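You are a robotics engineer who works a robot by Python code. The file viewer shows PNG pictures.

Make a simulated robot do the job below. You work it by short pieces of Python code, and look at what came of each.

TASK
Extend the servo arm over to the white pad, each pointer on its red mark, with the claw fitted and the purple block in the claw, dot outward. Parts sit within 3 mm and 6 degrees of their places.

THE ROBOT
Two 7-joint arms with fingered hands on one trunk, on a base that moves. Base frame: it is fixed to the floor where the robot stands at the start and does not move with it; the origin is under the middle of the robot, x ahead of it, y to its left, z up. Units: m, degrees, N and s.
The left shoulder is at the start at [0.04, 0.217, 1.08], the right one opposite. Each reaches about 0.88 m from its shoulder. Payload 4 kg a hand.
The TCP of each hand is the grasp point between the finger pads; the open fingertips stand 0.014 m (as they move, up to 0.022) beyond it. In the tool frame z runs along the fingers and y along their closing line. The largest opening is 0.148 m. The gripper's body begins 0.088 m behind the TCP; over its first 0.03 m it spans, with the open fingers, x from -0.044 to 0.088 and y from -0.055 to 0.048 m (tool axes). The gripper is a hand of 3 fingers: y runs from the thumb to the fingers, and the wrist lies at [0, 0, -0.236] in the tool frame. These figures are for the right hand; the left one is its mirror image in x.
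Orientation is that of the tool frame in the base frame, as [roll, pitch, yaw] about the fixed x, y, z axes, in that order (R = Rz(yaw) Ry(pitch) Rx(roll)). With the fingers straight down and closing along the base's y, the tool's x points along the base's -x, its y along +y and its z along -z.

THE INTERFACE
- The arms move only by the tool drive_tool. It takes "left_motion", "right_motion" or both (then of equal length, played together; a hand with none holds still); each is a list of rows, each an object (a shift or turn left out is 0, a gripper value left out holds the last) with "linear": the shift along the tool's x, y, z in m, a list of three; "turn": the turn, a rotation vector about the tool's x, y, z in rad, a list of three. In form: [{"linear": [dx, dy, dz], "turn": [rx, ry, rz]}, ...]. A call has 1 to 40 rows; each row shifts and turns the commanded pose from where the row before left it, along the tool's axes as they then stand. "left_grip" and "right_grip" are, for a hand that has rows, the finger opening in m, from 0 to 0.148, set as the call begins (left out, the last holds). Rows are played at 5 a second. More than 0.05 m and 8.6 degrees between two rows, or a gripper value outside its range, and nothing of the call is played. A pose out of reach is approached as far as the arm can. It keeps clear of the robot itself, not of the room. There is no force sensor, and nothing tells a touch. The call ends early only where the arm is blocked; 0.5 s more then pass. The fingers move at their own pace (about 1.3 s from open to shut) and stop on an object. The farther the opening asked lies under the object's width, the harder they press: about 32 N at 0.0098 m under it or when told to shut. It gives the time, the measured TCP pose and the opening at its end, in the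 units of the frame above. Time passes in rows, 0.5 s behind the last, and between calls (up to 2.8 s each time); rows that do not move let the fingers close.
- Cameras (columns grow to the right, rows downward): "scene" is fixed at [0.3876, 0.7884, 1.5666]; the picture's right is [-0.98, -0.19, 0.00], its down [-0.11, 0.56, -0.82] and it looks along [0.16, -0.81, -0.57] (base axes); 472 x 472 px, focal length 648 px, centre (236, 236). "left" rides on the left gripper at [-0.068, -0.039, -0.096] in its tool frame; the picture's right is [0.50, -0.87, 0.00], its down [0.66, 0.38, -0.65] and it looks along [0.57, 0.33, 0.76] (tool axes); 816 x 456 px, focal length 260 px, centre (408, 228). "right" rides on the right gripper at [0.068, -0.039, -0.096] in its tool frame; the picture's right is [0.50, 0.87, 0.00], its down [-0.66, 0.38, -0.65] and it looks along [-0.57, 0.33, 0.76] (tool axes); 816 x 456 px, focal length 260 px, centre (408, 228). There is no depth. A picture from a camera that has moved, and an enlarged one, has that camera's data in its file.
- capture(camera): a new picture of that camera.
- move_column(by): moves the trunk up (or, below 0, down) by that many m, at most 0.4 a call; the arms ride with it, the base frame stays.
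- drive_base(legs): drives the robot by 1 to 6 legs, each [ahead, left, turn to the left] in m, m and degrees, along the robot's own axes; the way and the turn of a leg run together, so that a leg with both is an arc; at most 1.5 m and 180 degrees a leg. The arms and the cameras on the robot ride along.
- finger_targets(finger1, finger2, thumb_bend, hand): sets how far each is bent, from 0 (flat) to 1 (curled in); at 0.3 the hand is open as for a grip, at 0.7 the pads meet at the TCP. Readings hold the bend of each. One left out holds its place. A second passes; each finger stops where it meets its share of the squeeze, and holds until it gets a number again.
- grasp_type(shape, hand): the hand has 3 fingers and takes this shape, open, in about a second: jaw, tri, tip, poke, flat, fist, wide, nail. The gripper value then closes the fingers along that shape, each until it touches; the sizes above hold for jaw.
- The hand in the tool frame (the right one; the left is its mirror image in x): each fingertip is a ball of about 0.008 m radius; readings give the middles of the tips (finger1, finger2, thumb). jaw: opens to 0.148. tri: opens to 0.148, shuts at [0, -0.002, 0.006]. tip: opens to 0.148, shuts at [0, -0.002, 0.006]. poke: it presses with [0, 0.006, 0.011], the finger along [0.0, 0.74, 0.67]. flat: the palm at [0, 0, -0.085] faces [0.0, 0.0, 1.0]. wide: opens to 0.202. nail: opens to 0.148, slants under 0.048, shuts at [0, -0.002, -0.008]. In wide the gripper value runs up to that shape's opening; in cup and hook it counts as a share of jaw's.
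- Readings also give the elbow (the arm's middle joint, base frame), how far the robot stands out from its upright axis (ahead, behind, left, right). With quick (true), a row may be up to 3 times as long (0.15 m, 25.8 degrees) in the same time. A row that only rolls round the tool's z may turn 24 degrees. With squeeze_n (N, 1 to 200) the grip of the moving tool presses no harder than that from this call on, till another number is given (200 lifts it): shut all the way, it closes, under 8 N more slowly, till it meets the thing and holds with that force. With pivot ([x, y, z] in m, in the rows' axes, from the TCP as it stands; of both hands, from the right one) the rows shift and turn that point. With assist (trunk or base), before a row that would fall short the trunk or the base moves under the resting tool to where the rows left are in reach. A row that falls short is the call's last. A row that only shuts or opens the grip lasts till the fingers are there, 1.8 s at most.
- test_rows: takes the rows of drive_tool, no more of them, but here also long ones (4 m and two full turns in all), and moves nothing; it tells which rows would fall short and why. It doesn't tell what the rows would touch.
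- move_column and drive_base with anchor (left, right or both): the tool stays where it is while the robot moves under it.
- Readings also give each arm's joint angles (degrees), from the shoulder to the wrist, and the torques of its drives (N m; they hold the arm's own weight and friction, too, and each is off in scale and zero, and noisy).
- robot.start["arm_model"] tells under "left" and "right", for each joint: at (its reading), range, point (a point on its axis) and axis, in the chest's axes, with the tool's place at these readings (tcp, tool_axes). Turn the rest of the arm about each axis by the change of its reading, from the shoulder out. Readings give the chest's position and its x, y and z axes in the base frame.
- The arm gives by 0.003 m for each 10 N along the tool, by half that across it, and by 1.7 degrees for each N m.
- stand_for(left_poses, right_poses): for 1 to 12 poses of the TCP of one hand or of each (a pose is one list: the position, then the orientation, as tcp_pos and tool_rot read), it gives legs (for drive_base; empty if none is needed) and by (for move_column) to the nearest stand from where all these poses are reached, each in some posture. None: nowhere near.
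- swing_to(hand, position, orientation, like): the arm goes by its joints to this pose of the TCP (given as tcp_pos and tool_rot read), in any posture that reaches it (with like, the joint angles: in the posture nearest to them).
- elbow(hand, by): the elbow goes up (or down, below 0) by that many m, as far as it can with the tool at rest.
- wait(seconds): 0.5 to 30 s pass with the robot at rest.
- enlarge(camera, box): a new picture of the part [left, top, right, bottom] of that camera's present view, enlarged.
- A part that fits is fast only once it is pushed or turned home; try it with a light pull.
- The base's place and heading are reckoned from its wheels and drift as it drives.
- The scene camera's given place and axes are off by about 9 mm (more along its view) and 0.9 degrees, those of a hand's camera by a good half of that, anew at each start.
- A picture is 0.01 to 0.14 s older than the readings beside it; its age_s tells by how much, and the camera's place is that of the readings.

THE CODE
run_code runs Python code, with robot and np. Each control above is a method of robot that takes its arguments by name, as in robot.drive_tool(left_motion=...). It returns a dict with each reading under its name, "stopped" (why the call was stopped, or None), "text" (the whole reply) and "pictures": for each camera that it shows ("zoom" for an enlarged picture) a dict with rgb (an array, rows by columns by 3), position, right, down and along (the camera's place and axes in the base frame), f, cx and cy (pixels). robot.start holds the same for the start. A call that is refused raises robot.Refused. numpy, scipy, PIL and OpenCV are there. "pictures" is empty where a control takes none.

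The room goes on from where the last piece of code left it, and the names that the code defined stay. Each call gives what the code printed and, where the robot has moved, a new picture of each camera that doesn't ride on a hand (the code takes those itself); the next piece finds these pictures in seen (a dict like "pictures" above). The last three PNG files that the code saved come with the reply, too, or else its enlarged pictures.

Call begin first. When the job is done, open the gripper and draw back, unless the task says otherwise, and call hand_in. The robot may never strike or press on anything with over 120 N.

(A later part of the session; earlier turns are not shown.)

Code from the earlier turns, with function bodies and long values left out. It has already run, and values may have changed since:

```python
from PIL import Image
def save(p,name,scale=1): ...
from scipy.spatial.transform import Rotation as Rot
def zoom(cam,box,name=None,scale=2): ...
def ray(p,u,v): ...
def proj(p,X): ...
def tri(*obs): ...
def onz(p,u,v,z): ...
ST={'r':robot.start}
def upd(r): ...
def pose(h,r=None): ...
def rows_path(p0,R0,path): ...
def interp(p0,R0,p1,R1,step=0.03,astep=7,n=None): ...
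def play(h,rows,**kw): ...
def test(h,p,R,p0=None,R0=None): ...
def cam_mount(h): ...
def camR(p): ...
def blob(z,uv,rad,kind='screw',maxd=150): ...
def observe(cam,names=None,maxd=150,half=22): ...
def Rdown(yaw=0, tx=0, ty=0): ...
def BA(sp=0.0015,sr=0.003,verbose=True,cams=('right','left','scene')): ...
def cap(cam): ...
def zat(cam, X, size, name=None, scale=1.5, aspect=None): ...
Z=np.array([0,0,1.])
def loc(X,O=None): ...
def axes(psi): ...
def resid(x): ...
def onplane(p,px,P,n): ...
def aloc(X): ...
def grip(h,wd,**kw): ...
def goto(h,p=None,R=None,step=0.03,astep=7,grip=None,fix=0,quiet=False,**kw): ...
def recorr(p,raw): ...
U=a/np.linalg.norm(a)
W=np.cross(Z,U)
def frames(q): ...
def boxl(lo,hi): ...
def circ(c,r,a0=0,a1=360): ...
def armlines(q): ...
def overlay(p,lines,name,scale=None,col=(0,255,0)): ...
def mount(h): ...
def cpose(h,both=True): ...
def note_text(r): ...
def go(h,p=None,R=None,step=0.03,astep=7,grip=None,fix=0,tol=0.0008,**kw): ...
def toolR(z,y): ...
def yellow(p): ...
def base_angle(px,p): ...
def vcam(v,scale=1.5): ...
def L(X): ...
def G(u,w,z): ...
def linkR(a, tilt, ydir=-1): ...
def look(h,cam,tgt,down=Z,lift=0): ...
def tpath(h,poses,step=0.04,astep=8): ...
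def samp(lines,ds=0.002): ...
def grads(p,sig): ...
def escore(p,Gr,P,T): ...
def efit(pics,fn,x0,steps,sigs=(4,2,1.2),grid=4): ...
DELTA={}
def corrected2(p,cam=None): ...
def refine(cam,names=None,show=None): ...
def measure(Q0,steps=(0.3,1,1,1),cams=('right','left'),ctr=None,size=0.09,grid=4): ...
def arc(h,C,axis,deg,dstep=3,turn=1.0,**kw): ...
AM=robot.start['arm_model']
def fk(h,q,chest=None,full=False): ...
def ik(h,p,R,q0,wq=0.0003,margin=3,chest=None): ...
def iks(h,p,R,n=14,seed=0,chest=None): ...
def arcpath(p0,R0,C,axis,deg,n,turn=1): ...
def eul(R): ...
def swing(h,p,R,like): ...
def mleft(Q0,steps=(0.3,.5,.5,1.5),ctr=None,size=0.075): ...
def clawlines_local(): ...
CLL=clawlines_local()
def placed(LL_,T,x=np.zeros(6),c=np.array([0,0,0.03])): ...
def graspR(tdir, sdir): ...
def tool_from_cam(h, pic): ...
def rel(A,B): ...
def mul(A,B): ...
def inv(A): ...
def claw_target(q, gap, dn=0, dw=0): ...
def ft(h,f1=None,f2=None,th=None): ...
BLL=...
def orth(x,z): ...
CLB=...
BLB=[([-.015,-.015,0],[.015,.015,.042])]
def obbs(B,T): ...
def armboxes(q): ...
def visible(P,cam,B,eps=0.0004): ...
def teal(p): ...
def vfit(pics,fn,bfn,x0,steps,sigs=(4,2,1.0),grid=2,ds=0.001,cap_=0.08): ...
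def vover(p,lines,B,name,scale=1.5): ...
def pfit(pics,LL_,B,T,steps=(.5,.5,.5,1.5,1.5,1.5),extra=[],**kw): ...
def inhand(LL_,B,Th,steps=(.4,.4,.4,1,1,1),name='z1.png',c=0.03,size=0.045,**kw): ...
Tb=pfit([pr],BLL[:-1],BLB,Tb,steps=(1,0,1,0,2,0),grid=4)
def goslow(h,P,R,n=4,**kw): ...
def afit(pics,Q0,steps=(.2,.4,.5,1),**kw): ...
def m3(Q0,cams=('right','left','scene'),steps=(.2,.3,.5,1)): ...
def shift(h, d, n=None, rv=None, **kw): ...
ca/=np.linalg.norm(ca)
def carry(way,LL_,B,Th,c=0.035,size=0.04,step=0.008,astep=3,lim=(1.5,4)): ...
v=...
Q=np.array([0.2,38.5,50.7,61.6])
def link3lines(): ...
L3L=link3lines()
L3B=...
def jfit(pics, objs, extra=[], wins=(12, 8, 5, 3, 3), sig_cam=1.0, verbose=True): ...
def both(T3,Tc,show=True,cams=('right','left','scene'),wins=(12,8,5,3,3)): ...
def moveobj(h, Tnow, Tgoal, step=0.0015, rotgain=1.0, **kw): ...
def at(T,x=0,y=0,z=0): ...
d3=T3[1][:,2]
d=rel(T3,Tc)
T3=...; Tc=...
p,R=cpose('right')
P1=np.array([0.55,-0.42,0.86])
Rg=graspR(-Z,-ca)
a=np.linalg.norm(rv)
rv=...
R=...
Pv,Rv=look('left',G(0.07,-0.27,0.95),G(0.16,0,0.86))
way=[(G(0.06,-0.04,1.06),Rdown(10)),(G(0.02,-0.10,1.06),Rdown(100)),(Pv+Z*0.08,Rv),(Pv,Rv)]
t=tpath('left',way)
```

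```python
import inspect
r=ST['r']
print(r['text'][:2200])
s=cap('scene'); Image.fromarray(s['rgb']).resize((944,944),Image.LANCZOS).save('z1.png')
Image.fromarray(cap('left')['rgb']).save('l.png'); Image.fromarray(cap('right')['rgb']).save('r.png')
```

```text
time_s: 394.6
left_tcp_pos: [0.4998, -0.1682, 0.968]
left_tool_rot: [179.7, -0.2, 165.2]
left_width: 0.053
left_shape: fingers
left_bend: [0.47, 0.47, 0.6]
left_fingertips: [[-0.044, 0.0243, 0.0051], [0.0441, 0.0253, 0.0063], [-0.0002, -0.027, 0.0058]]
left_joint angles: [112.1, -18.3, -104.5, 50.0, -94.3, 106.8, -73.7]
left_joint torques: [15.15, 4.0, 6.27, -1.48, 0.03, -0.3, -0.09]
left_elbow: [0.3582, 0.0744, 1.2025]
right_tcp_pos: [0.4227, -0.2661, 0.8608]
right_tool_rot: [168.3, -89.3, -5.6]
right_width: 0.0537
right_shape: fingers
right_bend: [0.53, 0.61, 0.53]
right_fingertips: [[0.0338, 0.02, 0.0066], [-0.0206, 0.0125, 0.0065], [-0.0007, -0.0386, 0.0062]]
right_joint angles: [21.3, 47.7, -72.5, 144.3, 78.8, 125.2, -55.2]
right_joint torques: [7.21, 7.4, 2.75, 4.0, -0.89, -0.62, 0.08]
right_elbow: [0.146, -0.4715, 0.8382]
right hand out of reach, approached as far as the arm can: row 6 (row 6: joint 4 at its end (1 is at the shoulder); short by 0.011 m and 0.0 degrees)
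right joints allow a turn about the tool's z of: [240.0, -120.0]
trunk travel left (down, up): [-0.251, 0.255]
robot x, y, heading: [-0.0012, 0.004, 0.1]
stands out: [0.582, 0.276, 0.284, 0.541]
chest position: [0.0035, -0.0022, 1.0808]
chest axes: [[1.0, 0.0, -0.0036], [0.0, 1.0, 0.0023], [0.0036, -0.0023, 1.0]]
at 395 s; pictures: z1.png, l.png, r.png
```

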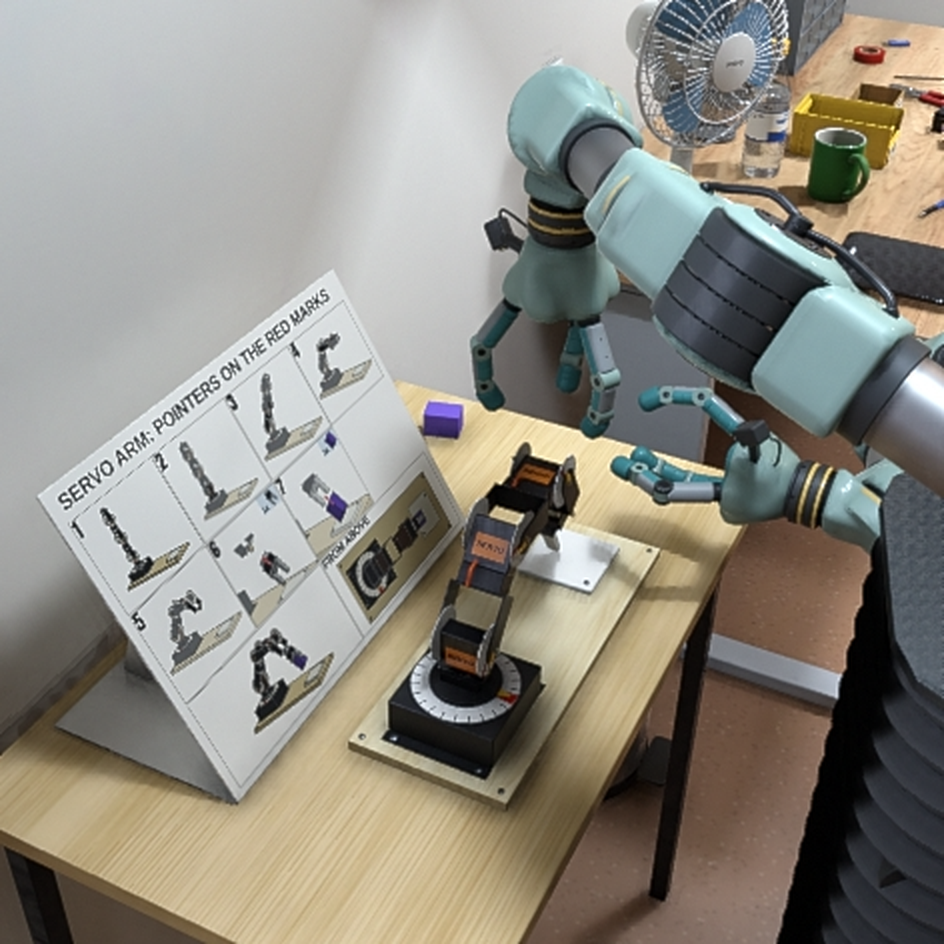

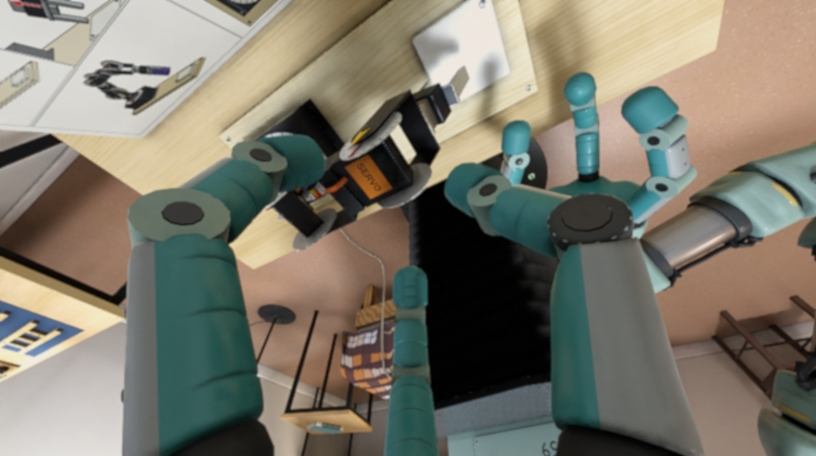

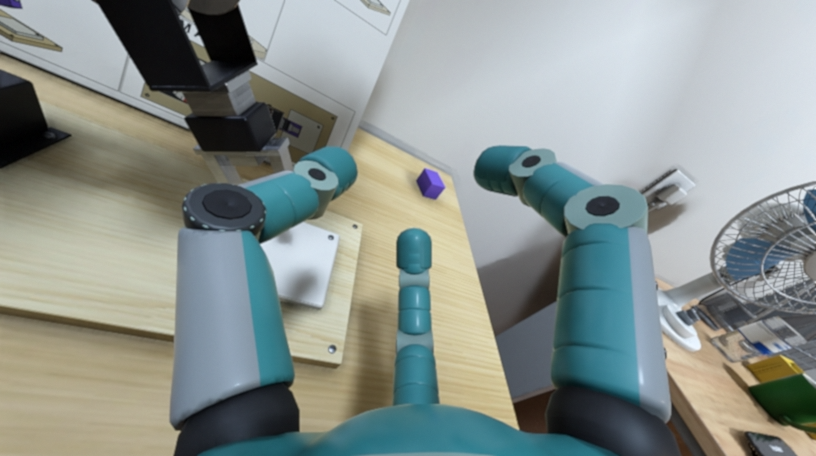

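```python
print('Tb',Tb[0],Tb[1].round(3)); print('Tc',L(Tc[0]),Tc[1].round(3)); print('Q',Q)
for zz in (0.0414,0.0694,0.0834,0.1114,0.1144):
    X=Tc[0]+Tc[1][:,2]*zz; print(zz,L(X).round(4),'corners',L(X+Tc[1][:,0]*0.015).round(4),L(X-Tc[1][:,0]*0.015).round(4))
p,R=cpose('right'); print(L(p),R.round(2))
P1=p+U*0.04+W*0.04+Z*0.01
tpath('right',[(P1,R)])
bx=Tb[1][:,2].copy(); bx[2]=0; bx/=np.linalg.norm(bx)
for g in (25,35):
    gg=np.radians(g); Rg=toolR(-Z*np.cos(gg)+bx*np.sin(gg),-bx); pin=Tb[0]+bx*0.030; pin[2]=0.739; Pg=pin-Rg@[0,0.012,0.006]
    print('g',g,Pg); iks('right',Pg,Rg,n=24)
    Ri=linkR(151.3,-g); pi_=Tc[0]+Tc[1][:,2]*(0.0414+0.030+0.03); Pi=pi_-Ri@[0,0.012,0.006]; print(' ins',Pi,L(Pi)); iks('right',Pi,Ri,n=24)
print(np.array(AM['right']['range']))
```

```text
Tb [ 0.6401 -0.4537  0.7362] [[-0.026  0.     1.   ]
 [ 1.     0.     0.026]
 [ 0.     1.     0.   ]]
Tc [0.1726 0.0015 0.8511] [[-0.231 -0.964 -0.125]
 [-0.838  0.263 -0.479]
 [ 0.495 -0.006 -0.869]]
Q [ 0.2 38.5 50.7 61.6]
0.0414 [0.1931 0.0015 0.8151] corners [0.2061 0.0014 0.8225] [0.1801 0.0017 0.8077]
0.0694 [0.207  0.0016 0.7908] corners [0.22   0.0014 0.7982] [0.1939 0.0017 0.7834]
0.0834 [0.2139 0.0016 0.7786] corners [0.2269 0.0014 0.7861] [0.2009 0.0018 0.7712]
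0.1114 [0.2278 0.0016 0.7543] corners [0.2408 0.0015 0.7617] [0.2147 0.0018 0.7469]
0.1144 [0.2292 0.0016 0.7517] corners [0.2423 0.0015 0.7591] [0.2162 0.0018 0.7443]
[ 0.2817 -0.0491  0.8599] [[ 0.01 -0.3   0.95]
 [-0.   -0.95 -0.3 ]
 [ 1.    0.   -0.01]]
2 every row is in reach
right fingertips at the last pose, as now bent (base frame): [[0.453, -0.336, 0.904], [0.454, -0.328, 0.849], [0.469, -0.279, 0.87]]
g 25 [ 0.6784 -0.4527  0.7495]
   margin 44 [  73.   46.  -79.   54. -120.   67.  -12.] elbow [ 0.3  -0.46  1.01]
   margin 44 [  83.   46. -103.   54. -101.   56.   -7.] elbow [ 0.31 -0.46  1.04]
   margin 34 [  87.   45. -113.   54.  -93.   51.   -7.] elbow [ 0.32 -0.46  1.06]
   margin 28 [ 63.   5.  54.  54. 122. 100. -78.] elbow [ 0.37 -0.27  0.93]
   margin 27 [ 64.   4.  57.  54. 120.  99. -78.] elbow [ 0.37 -0.27  0.94]
   margin 27 [  64.   44.  -57.   54. -137.   77.  -18.] elbow [ 0.3  -0.45  0.97]
   margin 25 [ 87.   2. 113.  54. -59. -68. 131.] elbow [ 0.4  -0.26  1.05]
 ins [ 0.4831 -0.2353  0.7607] [0.236  0.0016 0.7607]
   margin 42 [ 37.  52. -36. 102. 113. -90. -17.] elbow [ 0.2  -0.49  0.91]
   margin 42 [ 32.  48. -27. 102. 113. -99. -14.] elbow [ 0.2  -0.48  0.88]
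   margin 42 [ 65.  62. -80. 102. -95.  61. 118.] elbow [ 0.22 -0.53  1.  ]
   margin 42 [  42.   56.  -46.  102. -113.   82.  113.] elbow [ 0.2  -0.51  0.93]
   margin 30 [  91.   60. -117.  102.  127.  -43.  -41.] elbow [ 0.24 -0.52  1.07]
   margin 28 [  93.   60. -119.  102.  -74.   42.  116.] elbow [ 0.25 -0.52  1.08]
   margin 19 [  26.   25.    3.  102.  121. -145.    5.] elbow [ 0.21 -0.37  0.8 ]
g 35 [ 0.6765 -0.4528  0.7508]
   margin 28 [  57.   50.  -55.   66. -136.   64.   -6.] elbow [ 0.26 -0.48  0.96]
   margin 25 [  55.   49.  -50.   66. -139.   67.   -9.] elbow [ 0.26 -0.48  0.95]
   margin 22 [  87.   52. -114.   66.   96.  -37. -150.] elbow [ 0.29 -0.49  1.06]
   margin 22 [  67.   53.  -75.   66.   84.  -55. -150.] elbow [ 0.27 -0.49  0.99]
   margin 22 [ 63.  -1.  67.  66. 126.  95. -88.] elbow [ 0.37 -0.24  0.92]
   margin 22 [ 63.  -1.  67.  66. 125.  95. -88.] elbow [ 0.37 -0.24  0.93]
   margin 22 [  63.   52.  -68.   66.   82.  -58. -150.] elbow [ 0.27 -0.49  0.98]
 ins [ 0.483  -0.2355  0.763 ] [0.2362 0.0016 0.763 ]
   margin 40 [ 45.  51. -44. 104. 111. -98.  -5.] elbow [ 0.23 -0.49  0.92]
   margin 40 [  39.   47.  -34.  104.  112. -108.   -2.] elbow [ 0.23 -0.47  0.89]
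   margin 40 [  73.   59.  -86.  104. -106.   70.  127.] elbow [ 0.25 -0.51  1.02]
   margin 38 [  89.   58. -109.  104.  115.  -56.  -21.] elbow [ 0.26 -0.51  1.07]
   margin 24 [  99.   55. -123.  104.  -87.   48.  130.] elbow [ 0.27 -0.5   1.1 ]
   margin 17 [  31.   28.   -7.  104.  121. -147.   14.] elbow [ 0.23 -0.39  0.82]
   margin 7 [ 108.  -13.  140.  104.  -66.  -79. -138.] elbow [ 0.39 -0.15  1.17]
[[ -66.  170.]
 [ -23.  147.]
 [-147.  147.]
 [   2.  144.]
 [-164.  164.]
 [-164.  164.]
 [-172.  172.]]
at 395 s; pictures: scene
```

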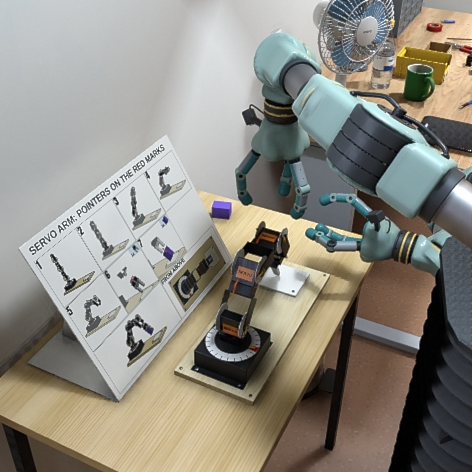

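```python
go('right',P1,R,step=0.015)
print(ST['r']['right_joint angles'])
g=25; gg=np.radians(g); Rg=toolR(-Z*np.cos(gg)+bx*np.sin(gg),-bx); pin=Tb[0]+bx*0.030; pin[2]=0.739; Pg=pin-Rg@[0,0.012,0.006]
p,R=cpose('right')
print('turn',np.degrees(Rot.from_matrix(Rg@R.T).as_rotvec()))
Ph=Pg+Z*0.08
P2=G(0.37,0.03,0.89)
tpath('right',[(P2,R)])
tpath('right',[(P2,R),(Ph,Rg)])
tpath('right',[(P2,R),(Ph,Rg),(Pg,Rg)])
```

```text
right at [ 0.4508 -0.3169  0.869 ] err mm [-0.1 -1.5 -0.9] deg [-0.02  0.03 -0.06] w 0.0537
[28.9, 58.3, -74.6, 142.0, 91.6, 119.2, -40.6]
turn [ 83.3977  37.7024 -36.5294]
2 every row is in reach
right fingertips at the last pose, as now bent (base frame): [[0.478, -0.391, 0.925], [0.479, -0.383, 0.87], [0.494, -0.334, 0.891]]
15 every row is in reach
right fingertips at the last pose, as now bent (base frame): [[0.665, -0.485, 0.817], [0.671, -0.43, 0.822], [0.717, -0.45, 0.843]]
17 every row is in reach
right fingertips at the last pose, as now bent (base frame): [[0.666, -0.485, 0.737], [0.671, -0.43, 0.741], [0.718, -0.45, 0.763]]
at 396 s; pictures: scene
```

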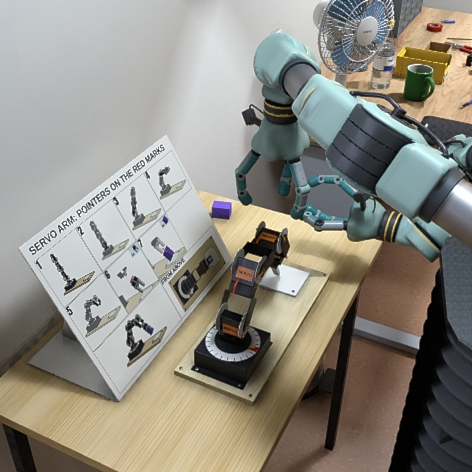

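```python
go('right',P2,R,step=0.02)
ft('right',0.53,0.53,0.5)
goslow('right',Ph,Rg,n=3,step=0.02,astep=6)
print(ST['r']['right_joint angles'])
Image.fromarray(cap('right')['rgb']).save('r.png')
```

```text
right at [ 0.4762 -0.372   0.8904] err mm [-0.2  0.1  0.4] deg [ 0.06 -0.06  0.06] w 0.0537
[0.53, 0.53, 0.5] [[0.0334, 0.02, 0.006], [-0.0344, 0.0194, 0.0063], [0.0004, -0.0449, 0.0061]] 0.0587
right at [ 0.545 -0.398  0.87 ] err mm [ 1.4  0.8 -0.1] deg [ 0.09 -0.24 -0.26] w 0.0587
    [49.6, 64.1, -66.3, 129.6, 147.3, 106.1, -13.3] elbow [0.1885, -0.5292, 0.9737] [ 0.6  -0.21  0.97]
right at [ 0.6101 -0.4256  0.8504] err mm [-0.9  0.2  0.6] deg [-0.1  -0.02  0.24] w 0.0587
    [37.9, 40.6, -16.9, 105.6, 163.8, 115.1, -42.8] elbow [0.238, -0.4469, 0.876] [ 0.5  -0.18  0.88]
right at [ 0.6791 -0.4551  0.8299] err mm [ 0.7 -2.3  0.4] deg [0.07 0.14 0.07] w 0.0587
    [57.8, 24.4, 5.0, 60.9, 157.2, 120.2, -58.1] elbow [0.3361, -0.3724, 0.9268] [ 0.41 -0.11  0.93]
[57.8, 24.4, 5.0, 60.9, 157.2, 120.2, -58.1]
at 403 s; pictures: scene, r.png
```

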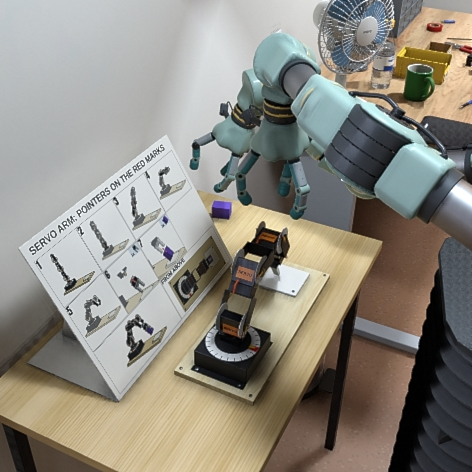

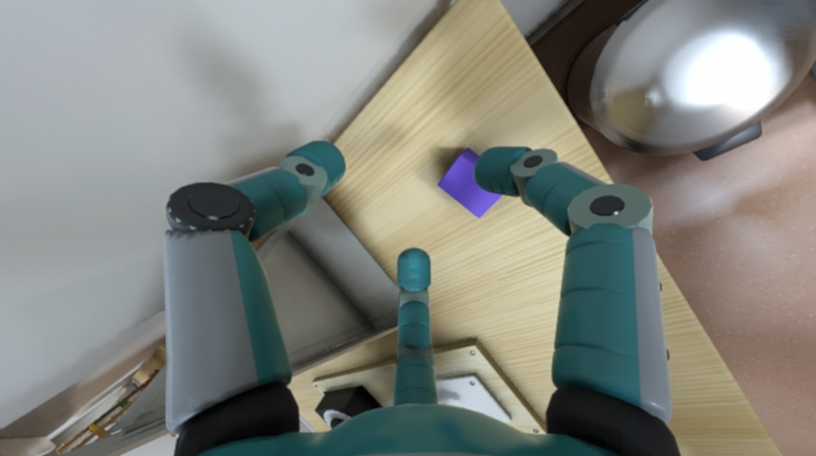

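```python
a3=np.degrees(np.arctan2(Tc[1][:,2]@U,Tc[1][2,2])); print('claw angle',a3)
Ri=linkR(a3,-25); pi_=Tc[0]+Tc[1][:,2]*(0.0414+0.030+0.03); Pi=pi_-Ri@[0,0.012,0.006]
Pm=G(0.36,0.03,0.82); Pn=Pi+U*0.04+Z*0.02
print(np.degrees(Rot.from_matrix(Ri@Rg.T).as_rotvec()))
tpath('right',[(Pm,Ri),(Pn,Ri),(Pi,Ri),(Pi-Tc[1][:,2]*0.03,Ri)])
```

```text
claw angle 150.31884786018597
[ 54.1367  42.8613 -95.0611]
21 right hand would fall short: row 16, 17, 18, 19, 20, 21 (row 16: the arm would meet the other arm; short by 0.03 m and 0.0 degrees; another posture of the arm reaches the last pose; with assist the robot looks for a place from which the rows are in reach)
right fingertips at the last pose, as now bent (base frame): [[0.459, -0.19, 0.793], [0.525, -0.207, 0.793], [0.479, -0.25, 0.755]]
at 403 s; pictures: scene
```

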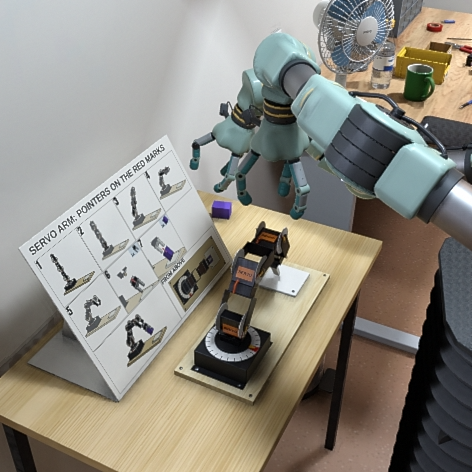

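```python
for P_,R_ in way: print(P_.round(3),L(P_).round(3),'z',R_[:,2].round(2),'wrist',L(P_-R_[:,2]*0.236).round(3))
tpath('left',way)
print(L(Pv),Rv.round(2))
```

```text
[ 0.488 -0.054  1.06 ] [ 0.06 -0.04  1.06] z [ 0.  0. -1.] wrist [ 0.06  -0.04   1.296]
[ 0.44 -0.    1.06] [ 0.02 -0.1   1.06] z [ 0.  0. -1.] wrist [ 0.02  -0.1    1.296]
[ 0.361 -0.07   0.989] [ 0.107 -0.159  0.989] z [ 0.44 -0.29 -0.85] wrist [ 0.068 -0.276  1.19 ]
[ 0.361 -0.07   0.909] [ 0.107 -0.159  0.909] z [ 0.44 -0.29 -0.85] wrist [ 0.068 -0.276  1.11 ]
29 every row is in reach
left fingertips at the last pose, as now bent (base frame): [[0.324, -0.096, 0.89], [0.403, -0.095, 0.93], [0.37, -0.046, 0.896]]
[ 0.107  -0.1589  0.9093] [[ 0.89 -0.12  0.44]
 [ 0.01 -0.96 -0.29]
 [ 0.45  0.26 -0.85]]
at 403 s; pictures: scene
```

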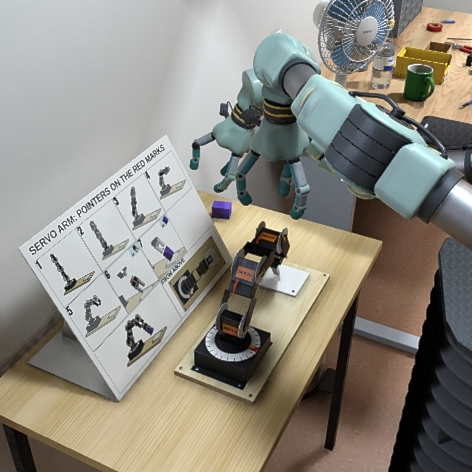

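```python
for P_,R_ in way:
    r=go('left',P_,R_,step=0.025,astep=6); print(r['left_joint angles'],r['left_elbow'])
    if r['stopped']: break
r=upd(robot.grasp_type(shape='jaw',hand='left'))
Qm=mleft(Q)
Image.fromarray(cap('left')['rgb']).save('l.png')
```

```text
left at [ 0.4882 -0.0537  1.0613] err mm [0.5 0.7 1.3] deg [-0.22 -0.37 -0.03] w 0.053
[122.9, 1.0, -101.6, 70.6, -92.1, 111.1, -49.5] [0.3469, 0.1915, 1.2753]
left at [ 0.4386 -0.0006  1.0588] err mm [-1.2 -0.1 -1.2] deg [ 0.3   0.26 -0.03] w 0.053
[123.0, 12.2, -96.6, 90.5, -93.9, 110.9, 50.6] [0.3489, 0.2655, 1.2755]
left at [ 0.3619 -0.069   0.9888] err mm [ 1.2  0.7 -0.5] deg [-0.29  0.11  0.2 ] w 0.053
[103.0, 8.5, -76.5, 132.6, -139.9, 114.3, 173.7] [0.3944, 0.242, 1.168]
left at [ 0.3631 -0.0698  0.9094] err mm [ 2.4 -0.1  0.1] deg [-0.24  0.07  0.08] w 0.053
[90.5, 7.5, -84.5, 136.2, -157.4, 118.0, 173.3] [0.4079, 0.2348, 1.0946]
left refine n 5 [-0.3 -0.8 -0.7] [-0.01 -0.    0.  ] res mm 0.07
Q [-0.0221 38.6153 50.6911 62.6023]
at 414 s; pictures: scene, z1.png, l.png
```

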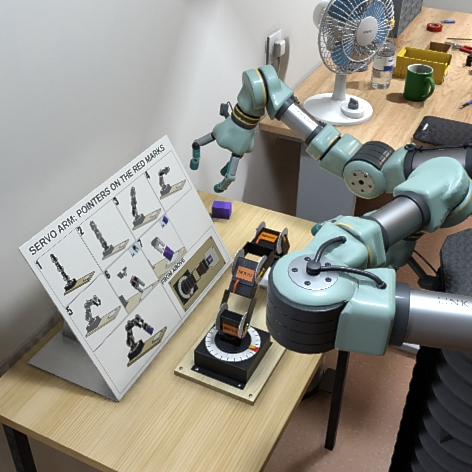

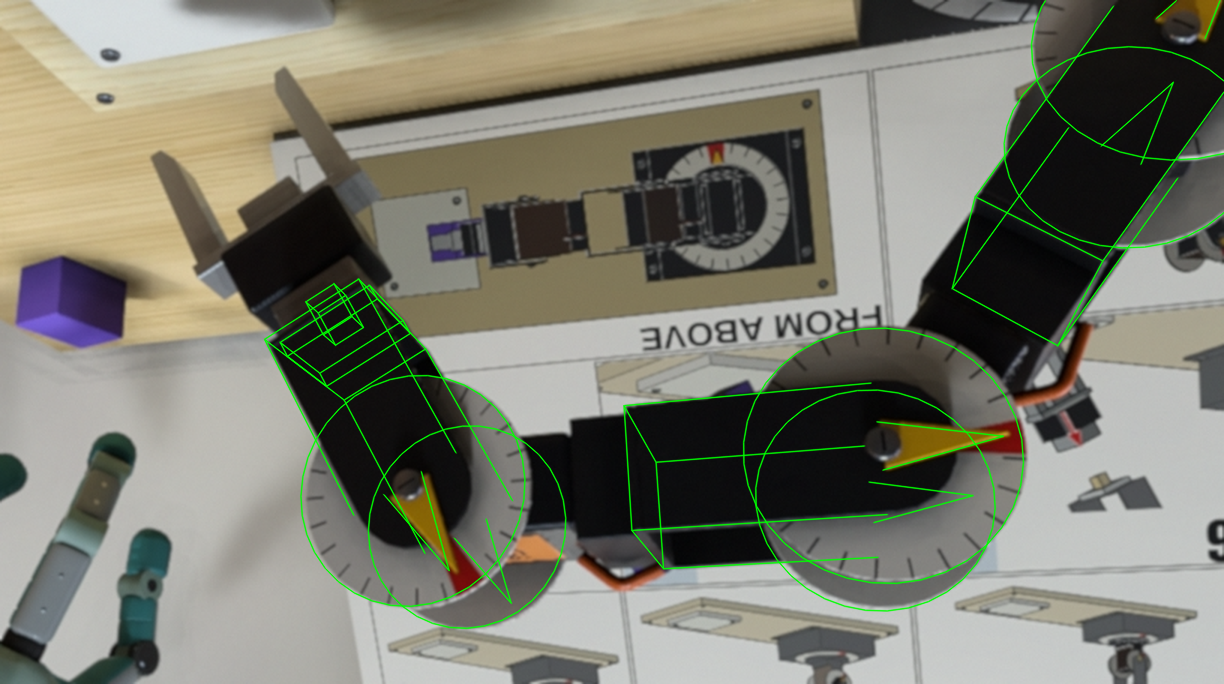

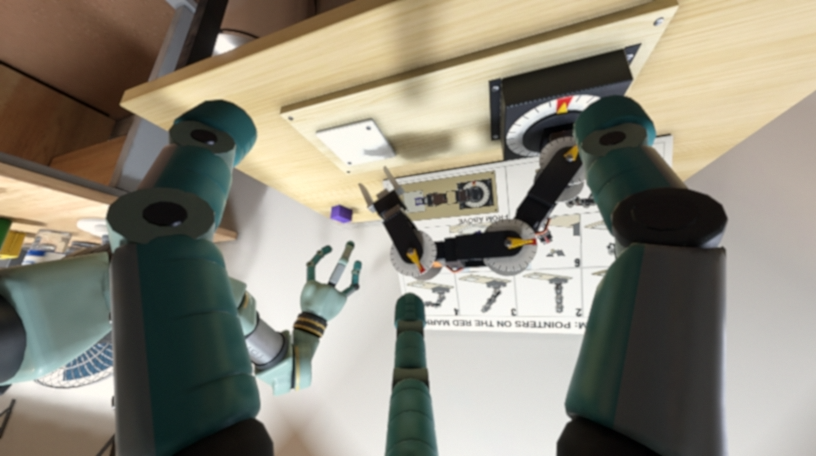

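```python
Q=Qm.copy()
T3n=claw_target(Q,0); print(L(T3n[0]),L(T3[0]))
T3b,Tcb=both(T3n,T3n,cams=('left','scene'),show=False)
pl=zat('left',Tcb[0]+Tcb[1][:,2]*0.02,0.05)
vover(pl,placed(L3L,T3b)+placed(CLL,Tcb),obbs(L3B,T3b)+obbs(CLB,Tcb),'z1.png')
zat('left',frames(Q)[3][0]-W*0.025,0.032,'z2.png')
print('claw',L(Tcb[0]),np.degrees(np.arctan2(Tcb[1][:,2]@U,Tcb[1][2,2])),Tcb[1].T@W)
Ri=linkR(151.7,-25); pi_=Tcb[0]+Tcb[1][:,2]*(0.0414+0.030+0.03); Pi=pi_-Ri@[0,0.012,0.006]; Pn=Pi+U*0.04+Z*0.02
tpath('right',[(Pm,Ri),(Pn,Ri),(Pi,Ri),(Pi-Tc[1][:,2]*0.03,Ri)])
```

```text
[ 0.1736 -0.0001  0.8504] [0.1732 0.0014 0.8508]
left refine n 5 [-0.3 -0.8 -0.7] [-0.01 -0.01  0.01] res mm 0.07
obj chg [[0.01, -0.55, -1.34, 0.3, 1.13, -0.2], [0.15, -1.56, 0.25, -1.39, 0.64, 1.23]] cam shift [[-0.0, 0.0, 0.0], [0.68, -2.8, -1.84]] n [505, 842, 490, 75]
REL mm [ 0.11 -1.01  1.6 ] deg [-1.71 -0.49  1.42] | flange [0.173  0.0005 0.8516] angle 150.8
claw [0.1739 0.0015 0.8502] 151.28481973830506 [-0.0217 -0.9995 -0.0246]
21 every row is in reach
right fingertips at the last pose, as now bent (base frame): [[0.457, -0.19, 0.792], [0.522, -0.207, 0.792], [0.476, -0.249, 0.753]]
at 414 s; pictures: scene, z1.png, z2.png
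```

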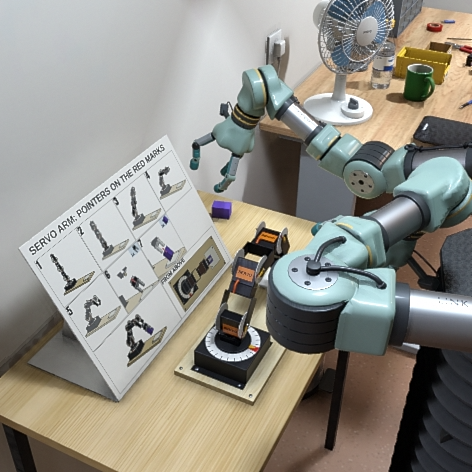

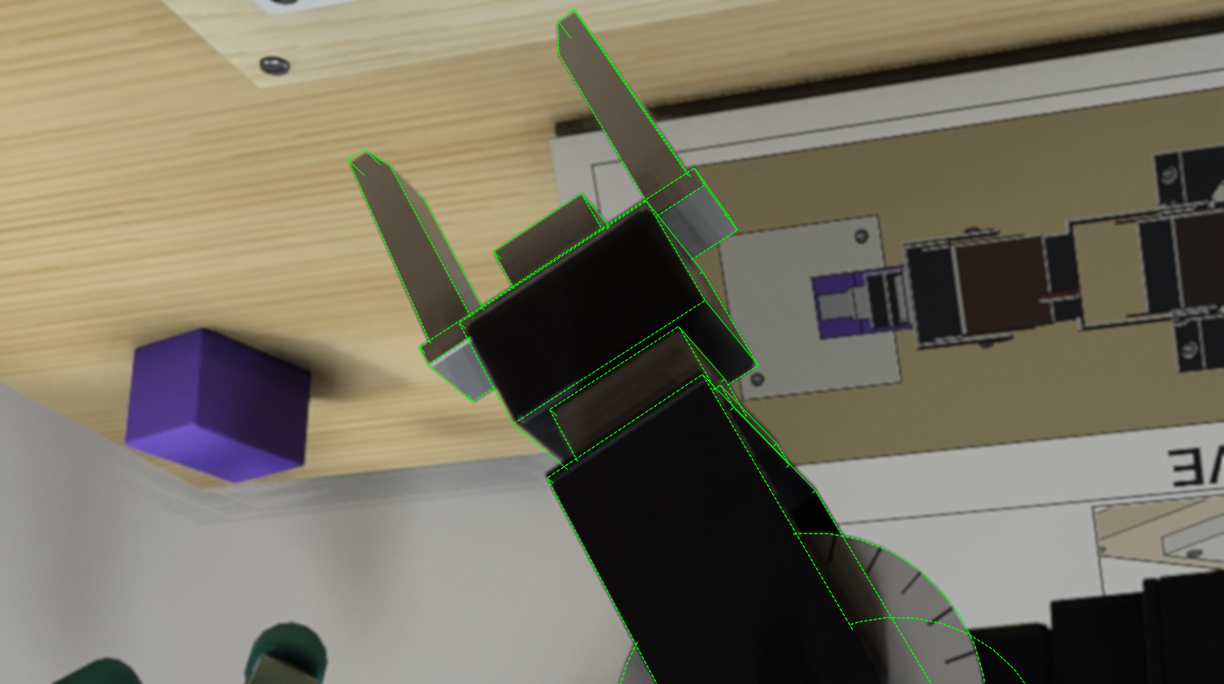

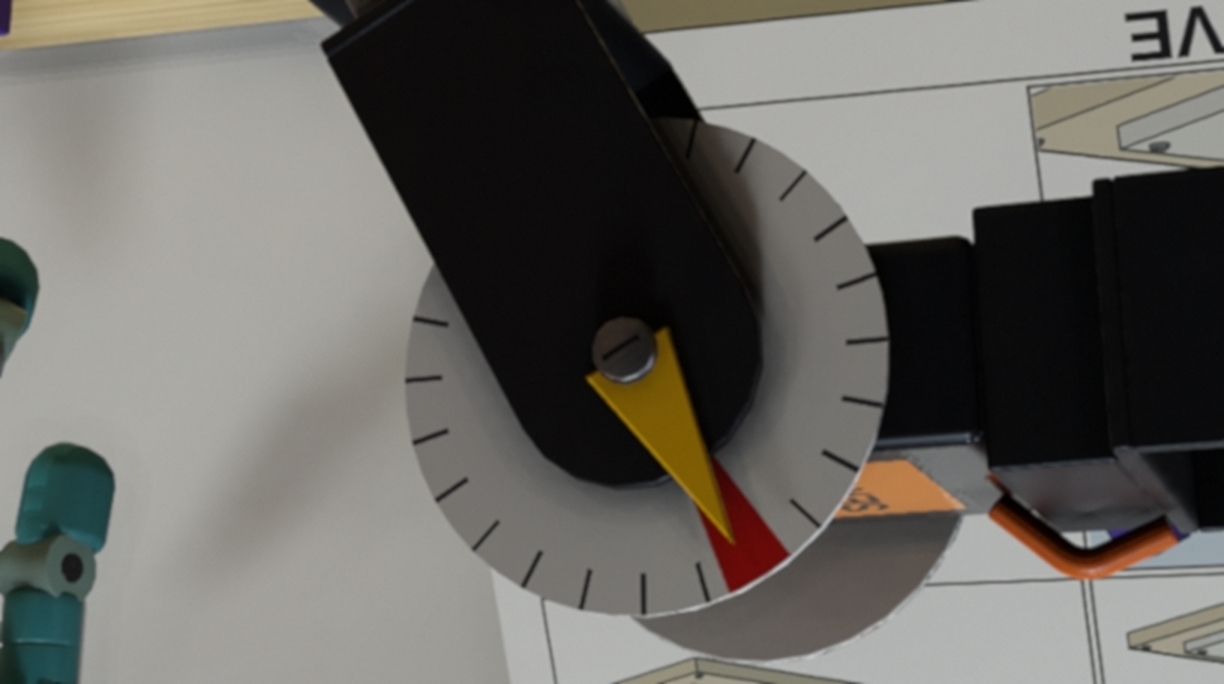

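```python
Tc=Tcb
go('right',Pg+Z*0.035,Rg,step=0.012,fix=1)
print(ST['r']['right_joint angles'])
DELTA.pop('right',None)
pr=zat('right',Tb[0]+bx*0.02,0.045); pl=zat('left',Tb[0]+bx*0.02,0.05)
Tb2=pfit([pr],BLL[:-1],BLB,Tb,(.5,.01,.5,.01,1.5,.01))
vover(pr,placed(BLL[:-1],Tb2),obbs(BLB,Tb2),'z1.png'); vover(pl,placed(BLL[:-1],Tb2),obbs(BLB,Tb2),'z2.png')
print(Tb2[0],Tb2[1][:,2])
```

```text
right at [ 0.6794 -0.4527  0.7852] err mm [ 1.  -0.   0.7] deg [ 0.18 -0.25 -0.03] w 0.0587
[54.5, 18.1, 17.5, 59.2, 150.0, 113.3, -62.4]
pose change [ 1.7601 -0.691   0.3764  0.0104 -0.2765  0.9106]
[ 0.6404 -0.4518  0.7355] [ 0.9998  0.0213 -0.0002]
at 416 s; pictures: scene, z1.png, z2.png
```

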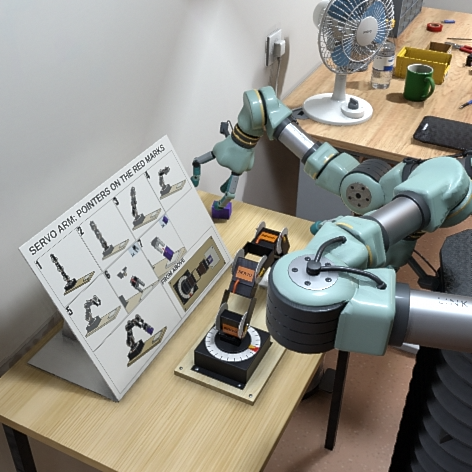

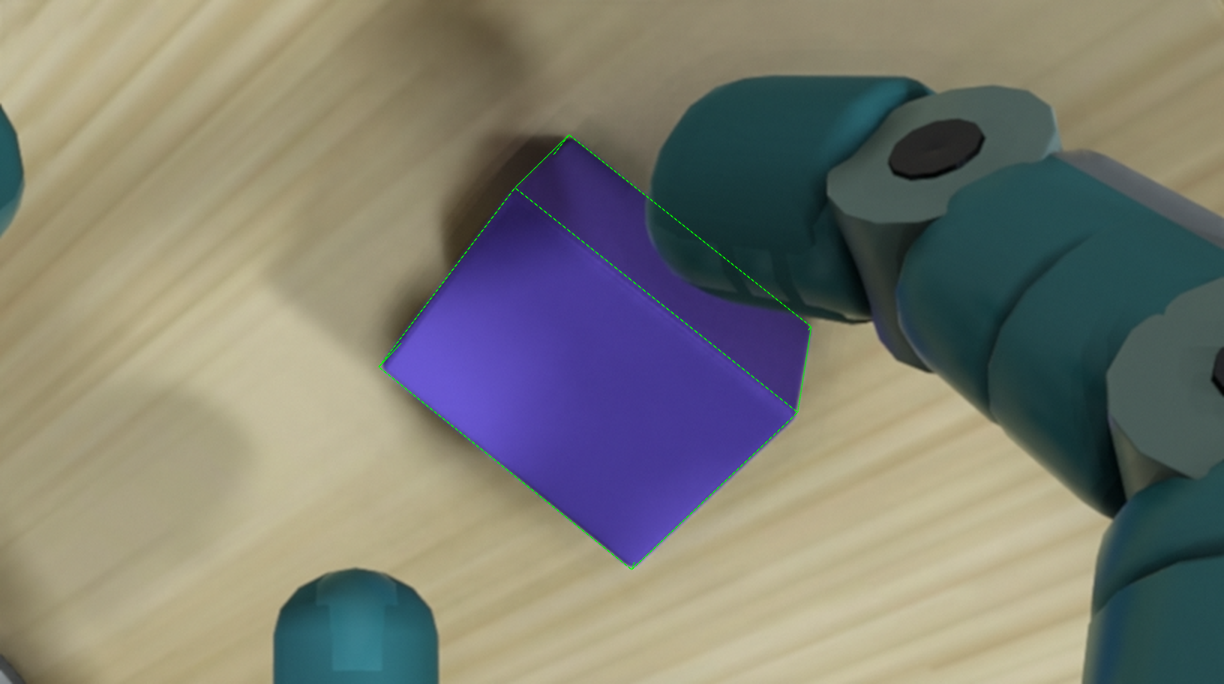

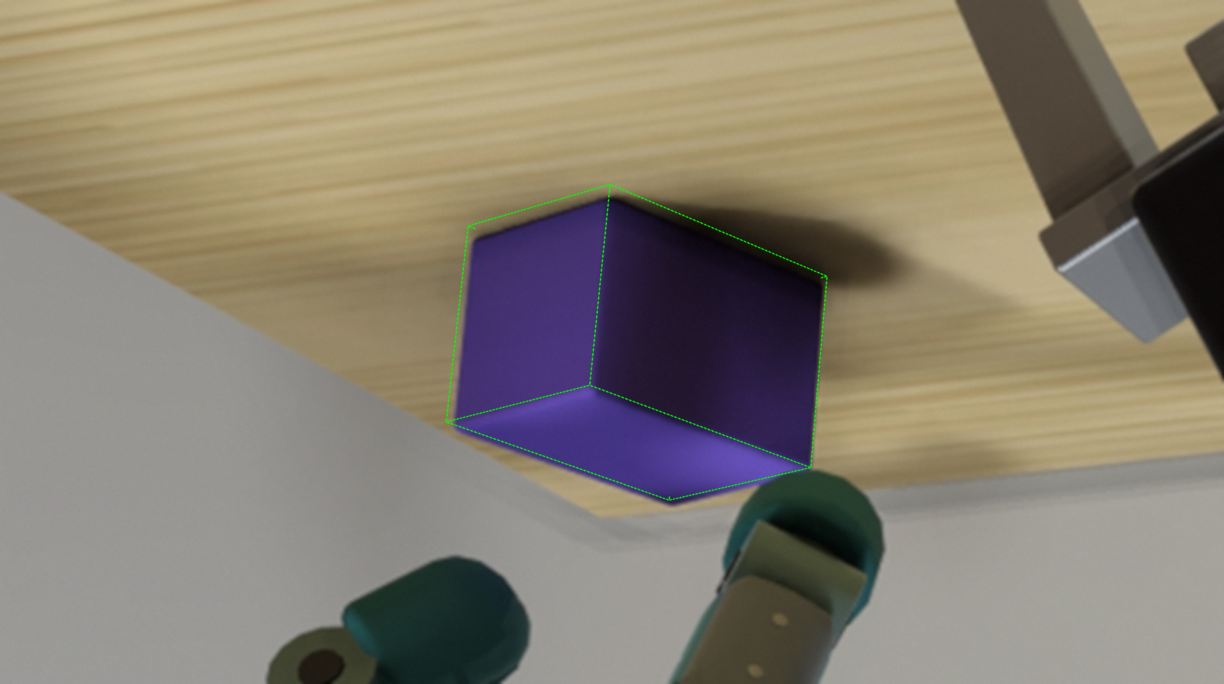

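```python
Tb=Tb2
bx=Tb[1][:,2].copy(); bx[2]=0; bx/=np.linalg.norm(bx)
Rg=toolR(-Z*np.cos(gg)+bx*np.sin(gg),-bx); pin=Tb[0]+bx*0.029; pin[2]=0.7370; Pg=pin-Rg@[0,0.012,0.006]
go('right',Pg+Z*0.012,Rg,step=0.008)
go('right',Pg,Rg,step=0.004,fix=1)
ft('right',0.575,0.575,0.5)
c0=cap('right'); Tt=tool_from_cam('right',c0)
Th=inhand(BLL[:-1],BLB,rel(Tt,Tb),c=0.021,size=0.04)
print('block in tool',Th[0].round(4),Th[1].round(3))
tips=np.array(ST['r']['right_fingertips']); print('tips in block frame',((tips-Th[0])@Th[1]*1000).round(1))
zat('left',Tb[0]+bx*0.02,0.05,'z2.png');
```

```text
right at [ 0.679  -0.4506  0.7589] err mm [ 1.2  0.5 -0.6] deg [-0.09  0.03 -0.1 ] w 0.0587
right at [ 0.6773 -0.4517  0.7468] err mm [-0.4 -0.6 -0.7] deg [ 0.03 -0.2  -0.14] w 0.0587
[0.57, 0.57, 0.5] [[0.0287, 0.0168, 0.0059], [-0.0278, 0.0168, 0.0059], [0.0004, -0.0449, 0.0061]] 0.0528
pose change [-0.3086 -0.4716 -0.0851 -0.1181 -0.0807  0.1282]
[[0.0287, 0.0168, 0.0059], [-0.0278, 0.0168, 0.0059], [0.0004, -0.0449, 0.0061]]
block in tool [ 0.      0.0386 -0.0053] [[-1.     0.019 -0.001]
 [-0.007 -0.425 -0.905]
 [-0.017 -0.905  0.425]]
tips in block frame [[-28.7  -0.3  24.5]
 [ 27.8  -1.3  24.5]
 [  0.   25.2  80.4]]
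at 420 s; pictures: scene, z1.png, z2.png
```

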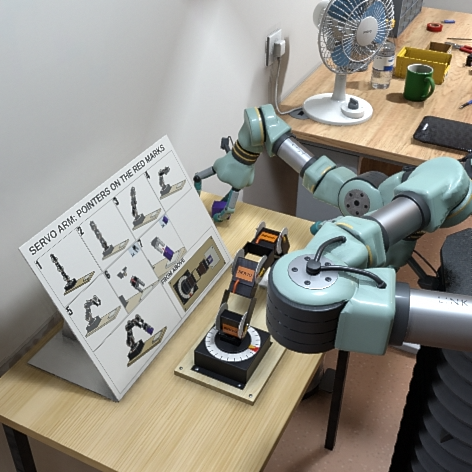

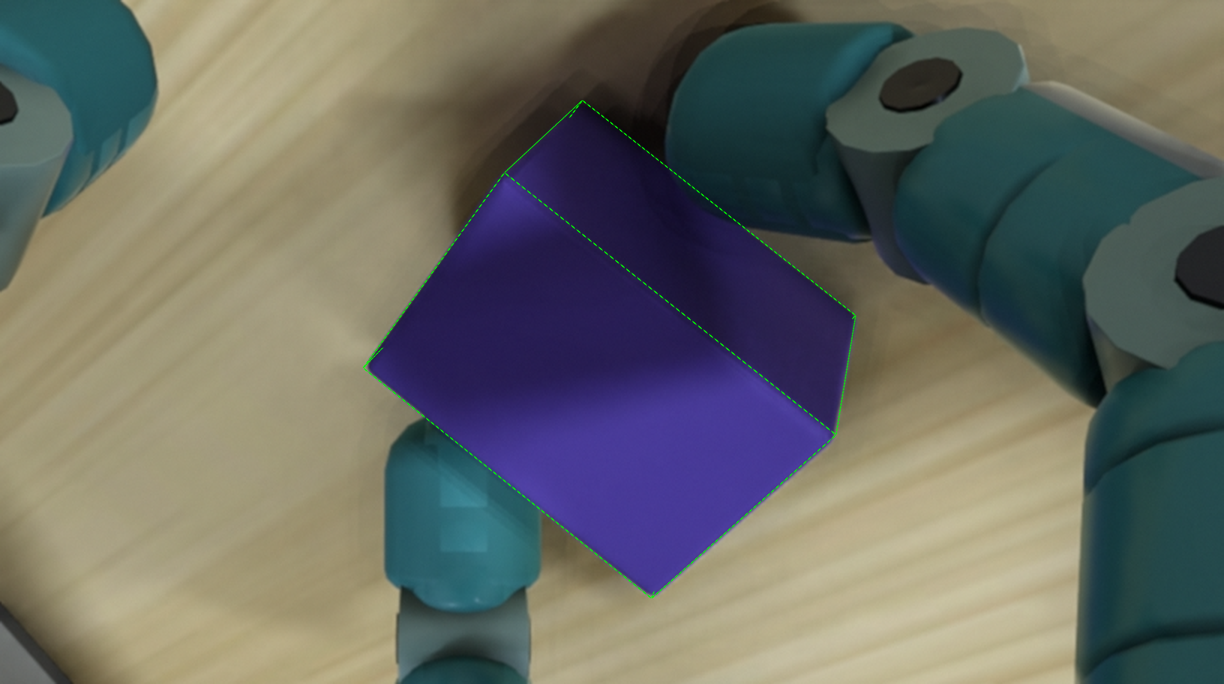

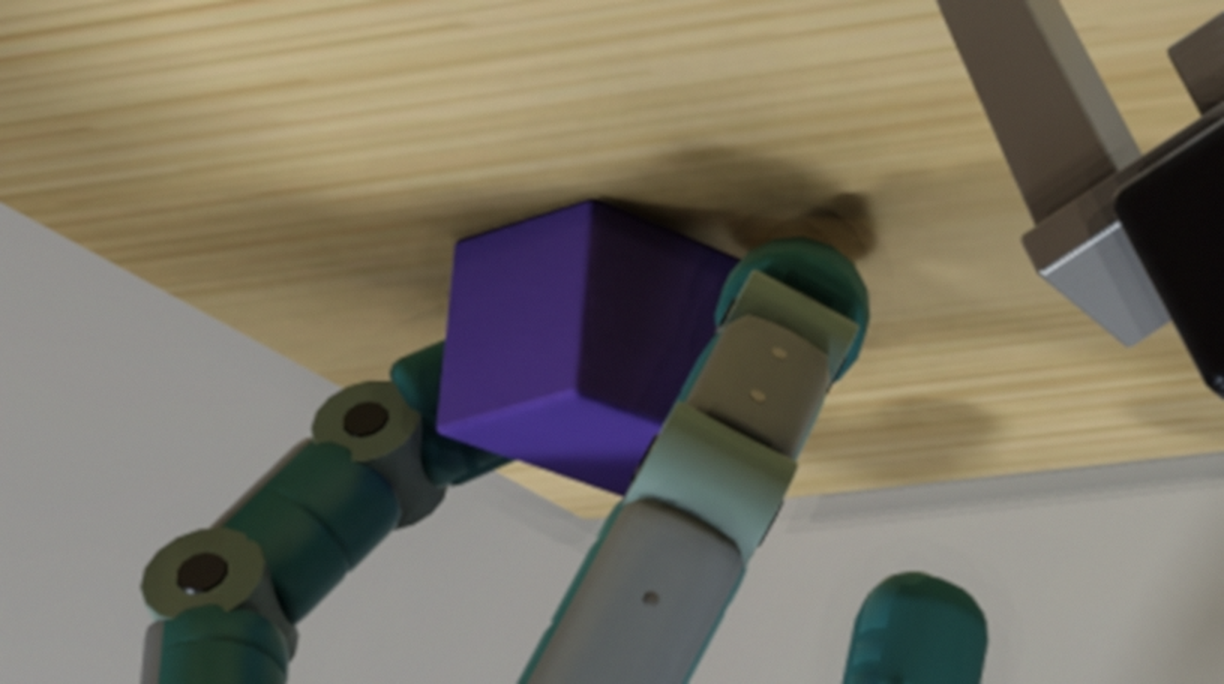

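```python
shift('right',Z*0.0015,n=2,squeeze_n=12)
ft('right',0.61,0.61,0.5)
ft('right',0.645,0.645,0.5)
Th=inhand(BLL[:-1],BLB,Th,c=0.021,size=0.04)
def tipsin(Th):
    tips=np.array(ST['r']['right_fingertips']); print('block in tool',(Th[0]*1000).round(1),'tilt %.1f'%np.degrees(np.arcsin(Th[1][2,2])),'tips in block frame',((tips-Th[0])@Th[1]*1000).round(1).tolist())
tipsin(Th)
shift('right',Z*0.015,n=5)
Th=inhand(BLL[:-1],BLB,Th,c=0.021,size=0.04); tipsin(Th)
zat('left',Tb[0]+bx*0.02+Z*0.015,0.05,'z2.png');
```

```text
[0.62, 0.61, 0.5] [[0.021, 0.0103, 0.0044], [-0.0216, 0.0131, 0.0052], [0.0004, -0.0449, 0.0061]] 0.0455
[0.61, 0.6, 0.5] [[0.0195, 0.0116, 0.0086], [-0.0216, 0.0116, 0.0081], [0.0004, -0.0449, 0.0061]] 0.0454
pose change [ 1.7411 -2.5859  2.0403  0.1098  2.1011 -0.3769]
[[0.0195, 0.0116, 0.0086], [-0.0216, 0.0116, 0.0081], [0.0004, -0.0449, 0.0061]]
block in tool [-0.7 37.8 -2.1] tilt 25.2 tips in block frame [[-21.2, 1.7, 27.5], [19.9, 1.7, 28.9], [-3.7, 27.9, 78.2]]
pose change [ 0.2877 -0.3946  0.2219 -0.2668 -0.6125 -0.1942]
[[0.0195, 0.0116, 0.0086], [-0.0216, 0.0116, 0.0081], [0.0004, -0.0449, 0.0061]]
block in tool [-1.3 37.9 -1.6] tilt 25.0 tips in block frame [[-21.5, 2.1, 27.5], [19.6, 2.2, 28.4], [-3.5, 28.0, 78.2]]
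at 424 s; pictures: scene, z1.png, z2.png
```

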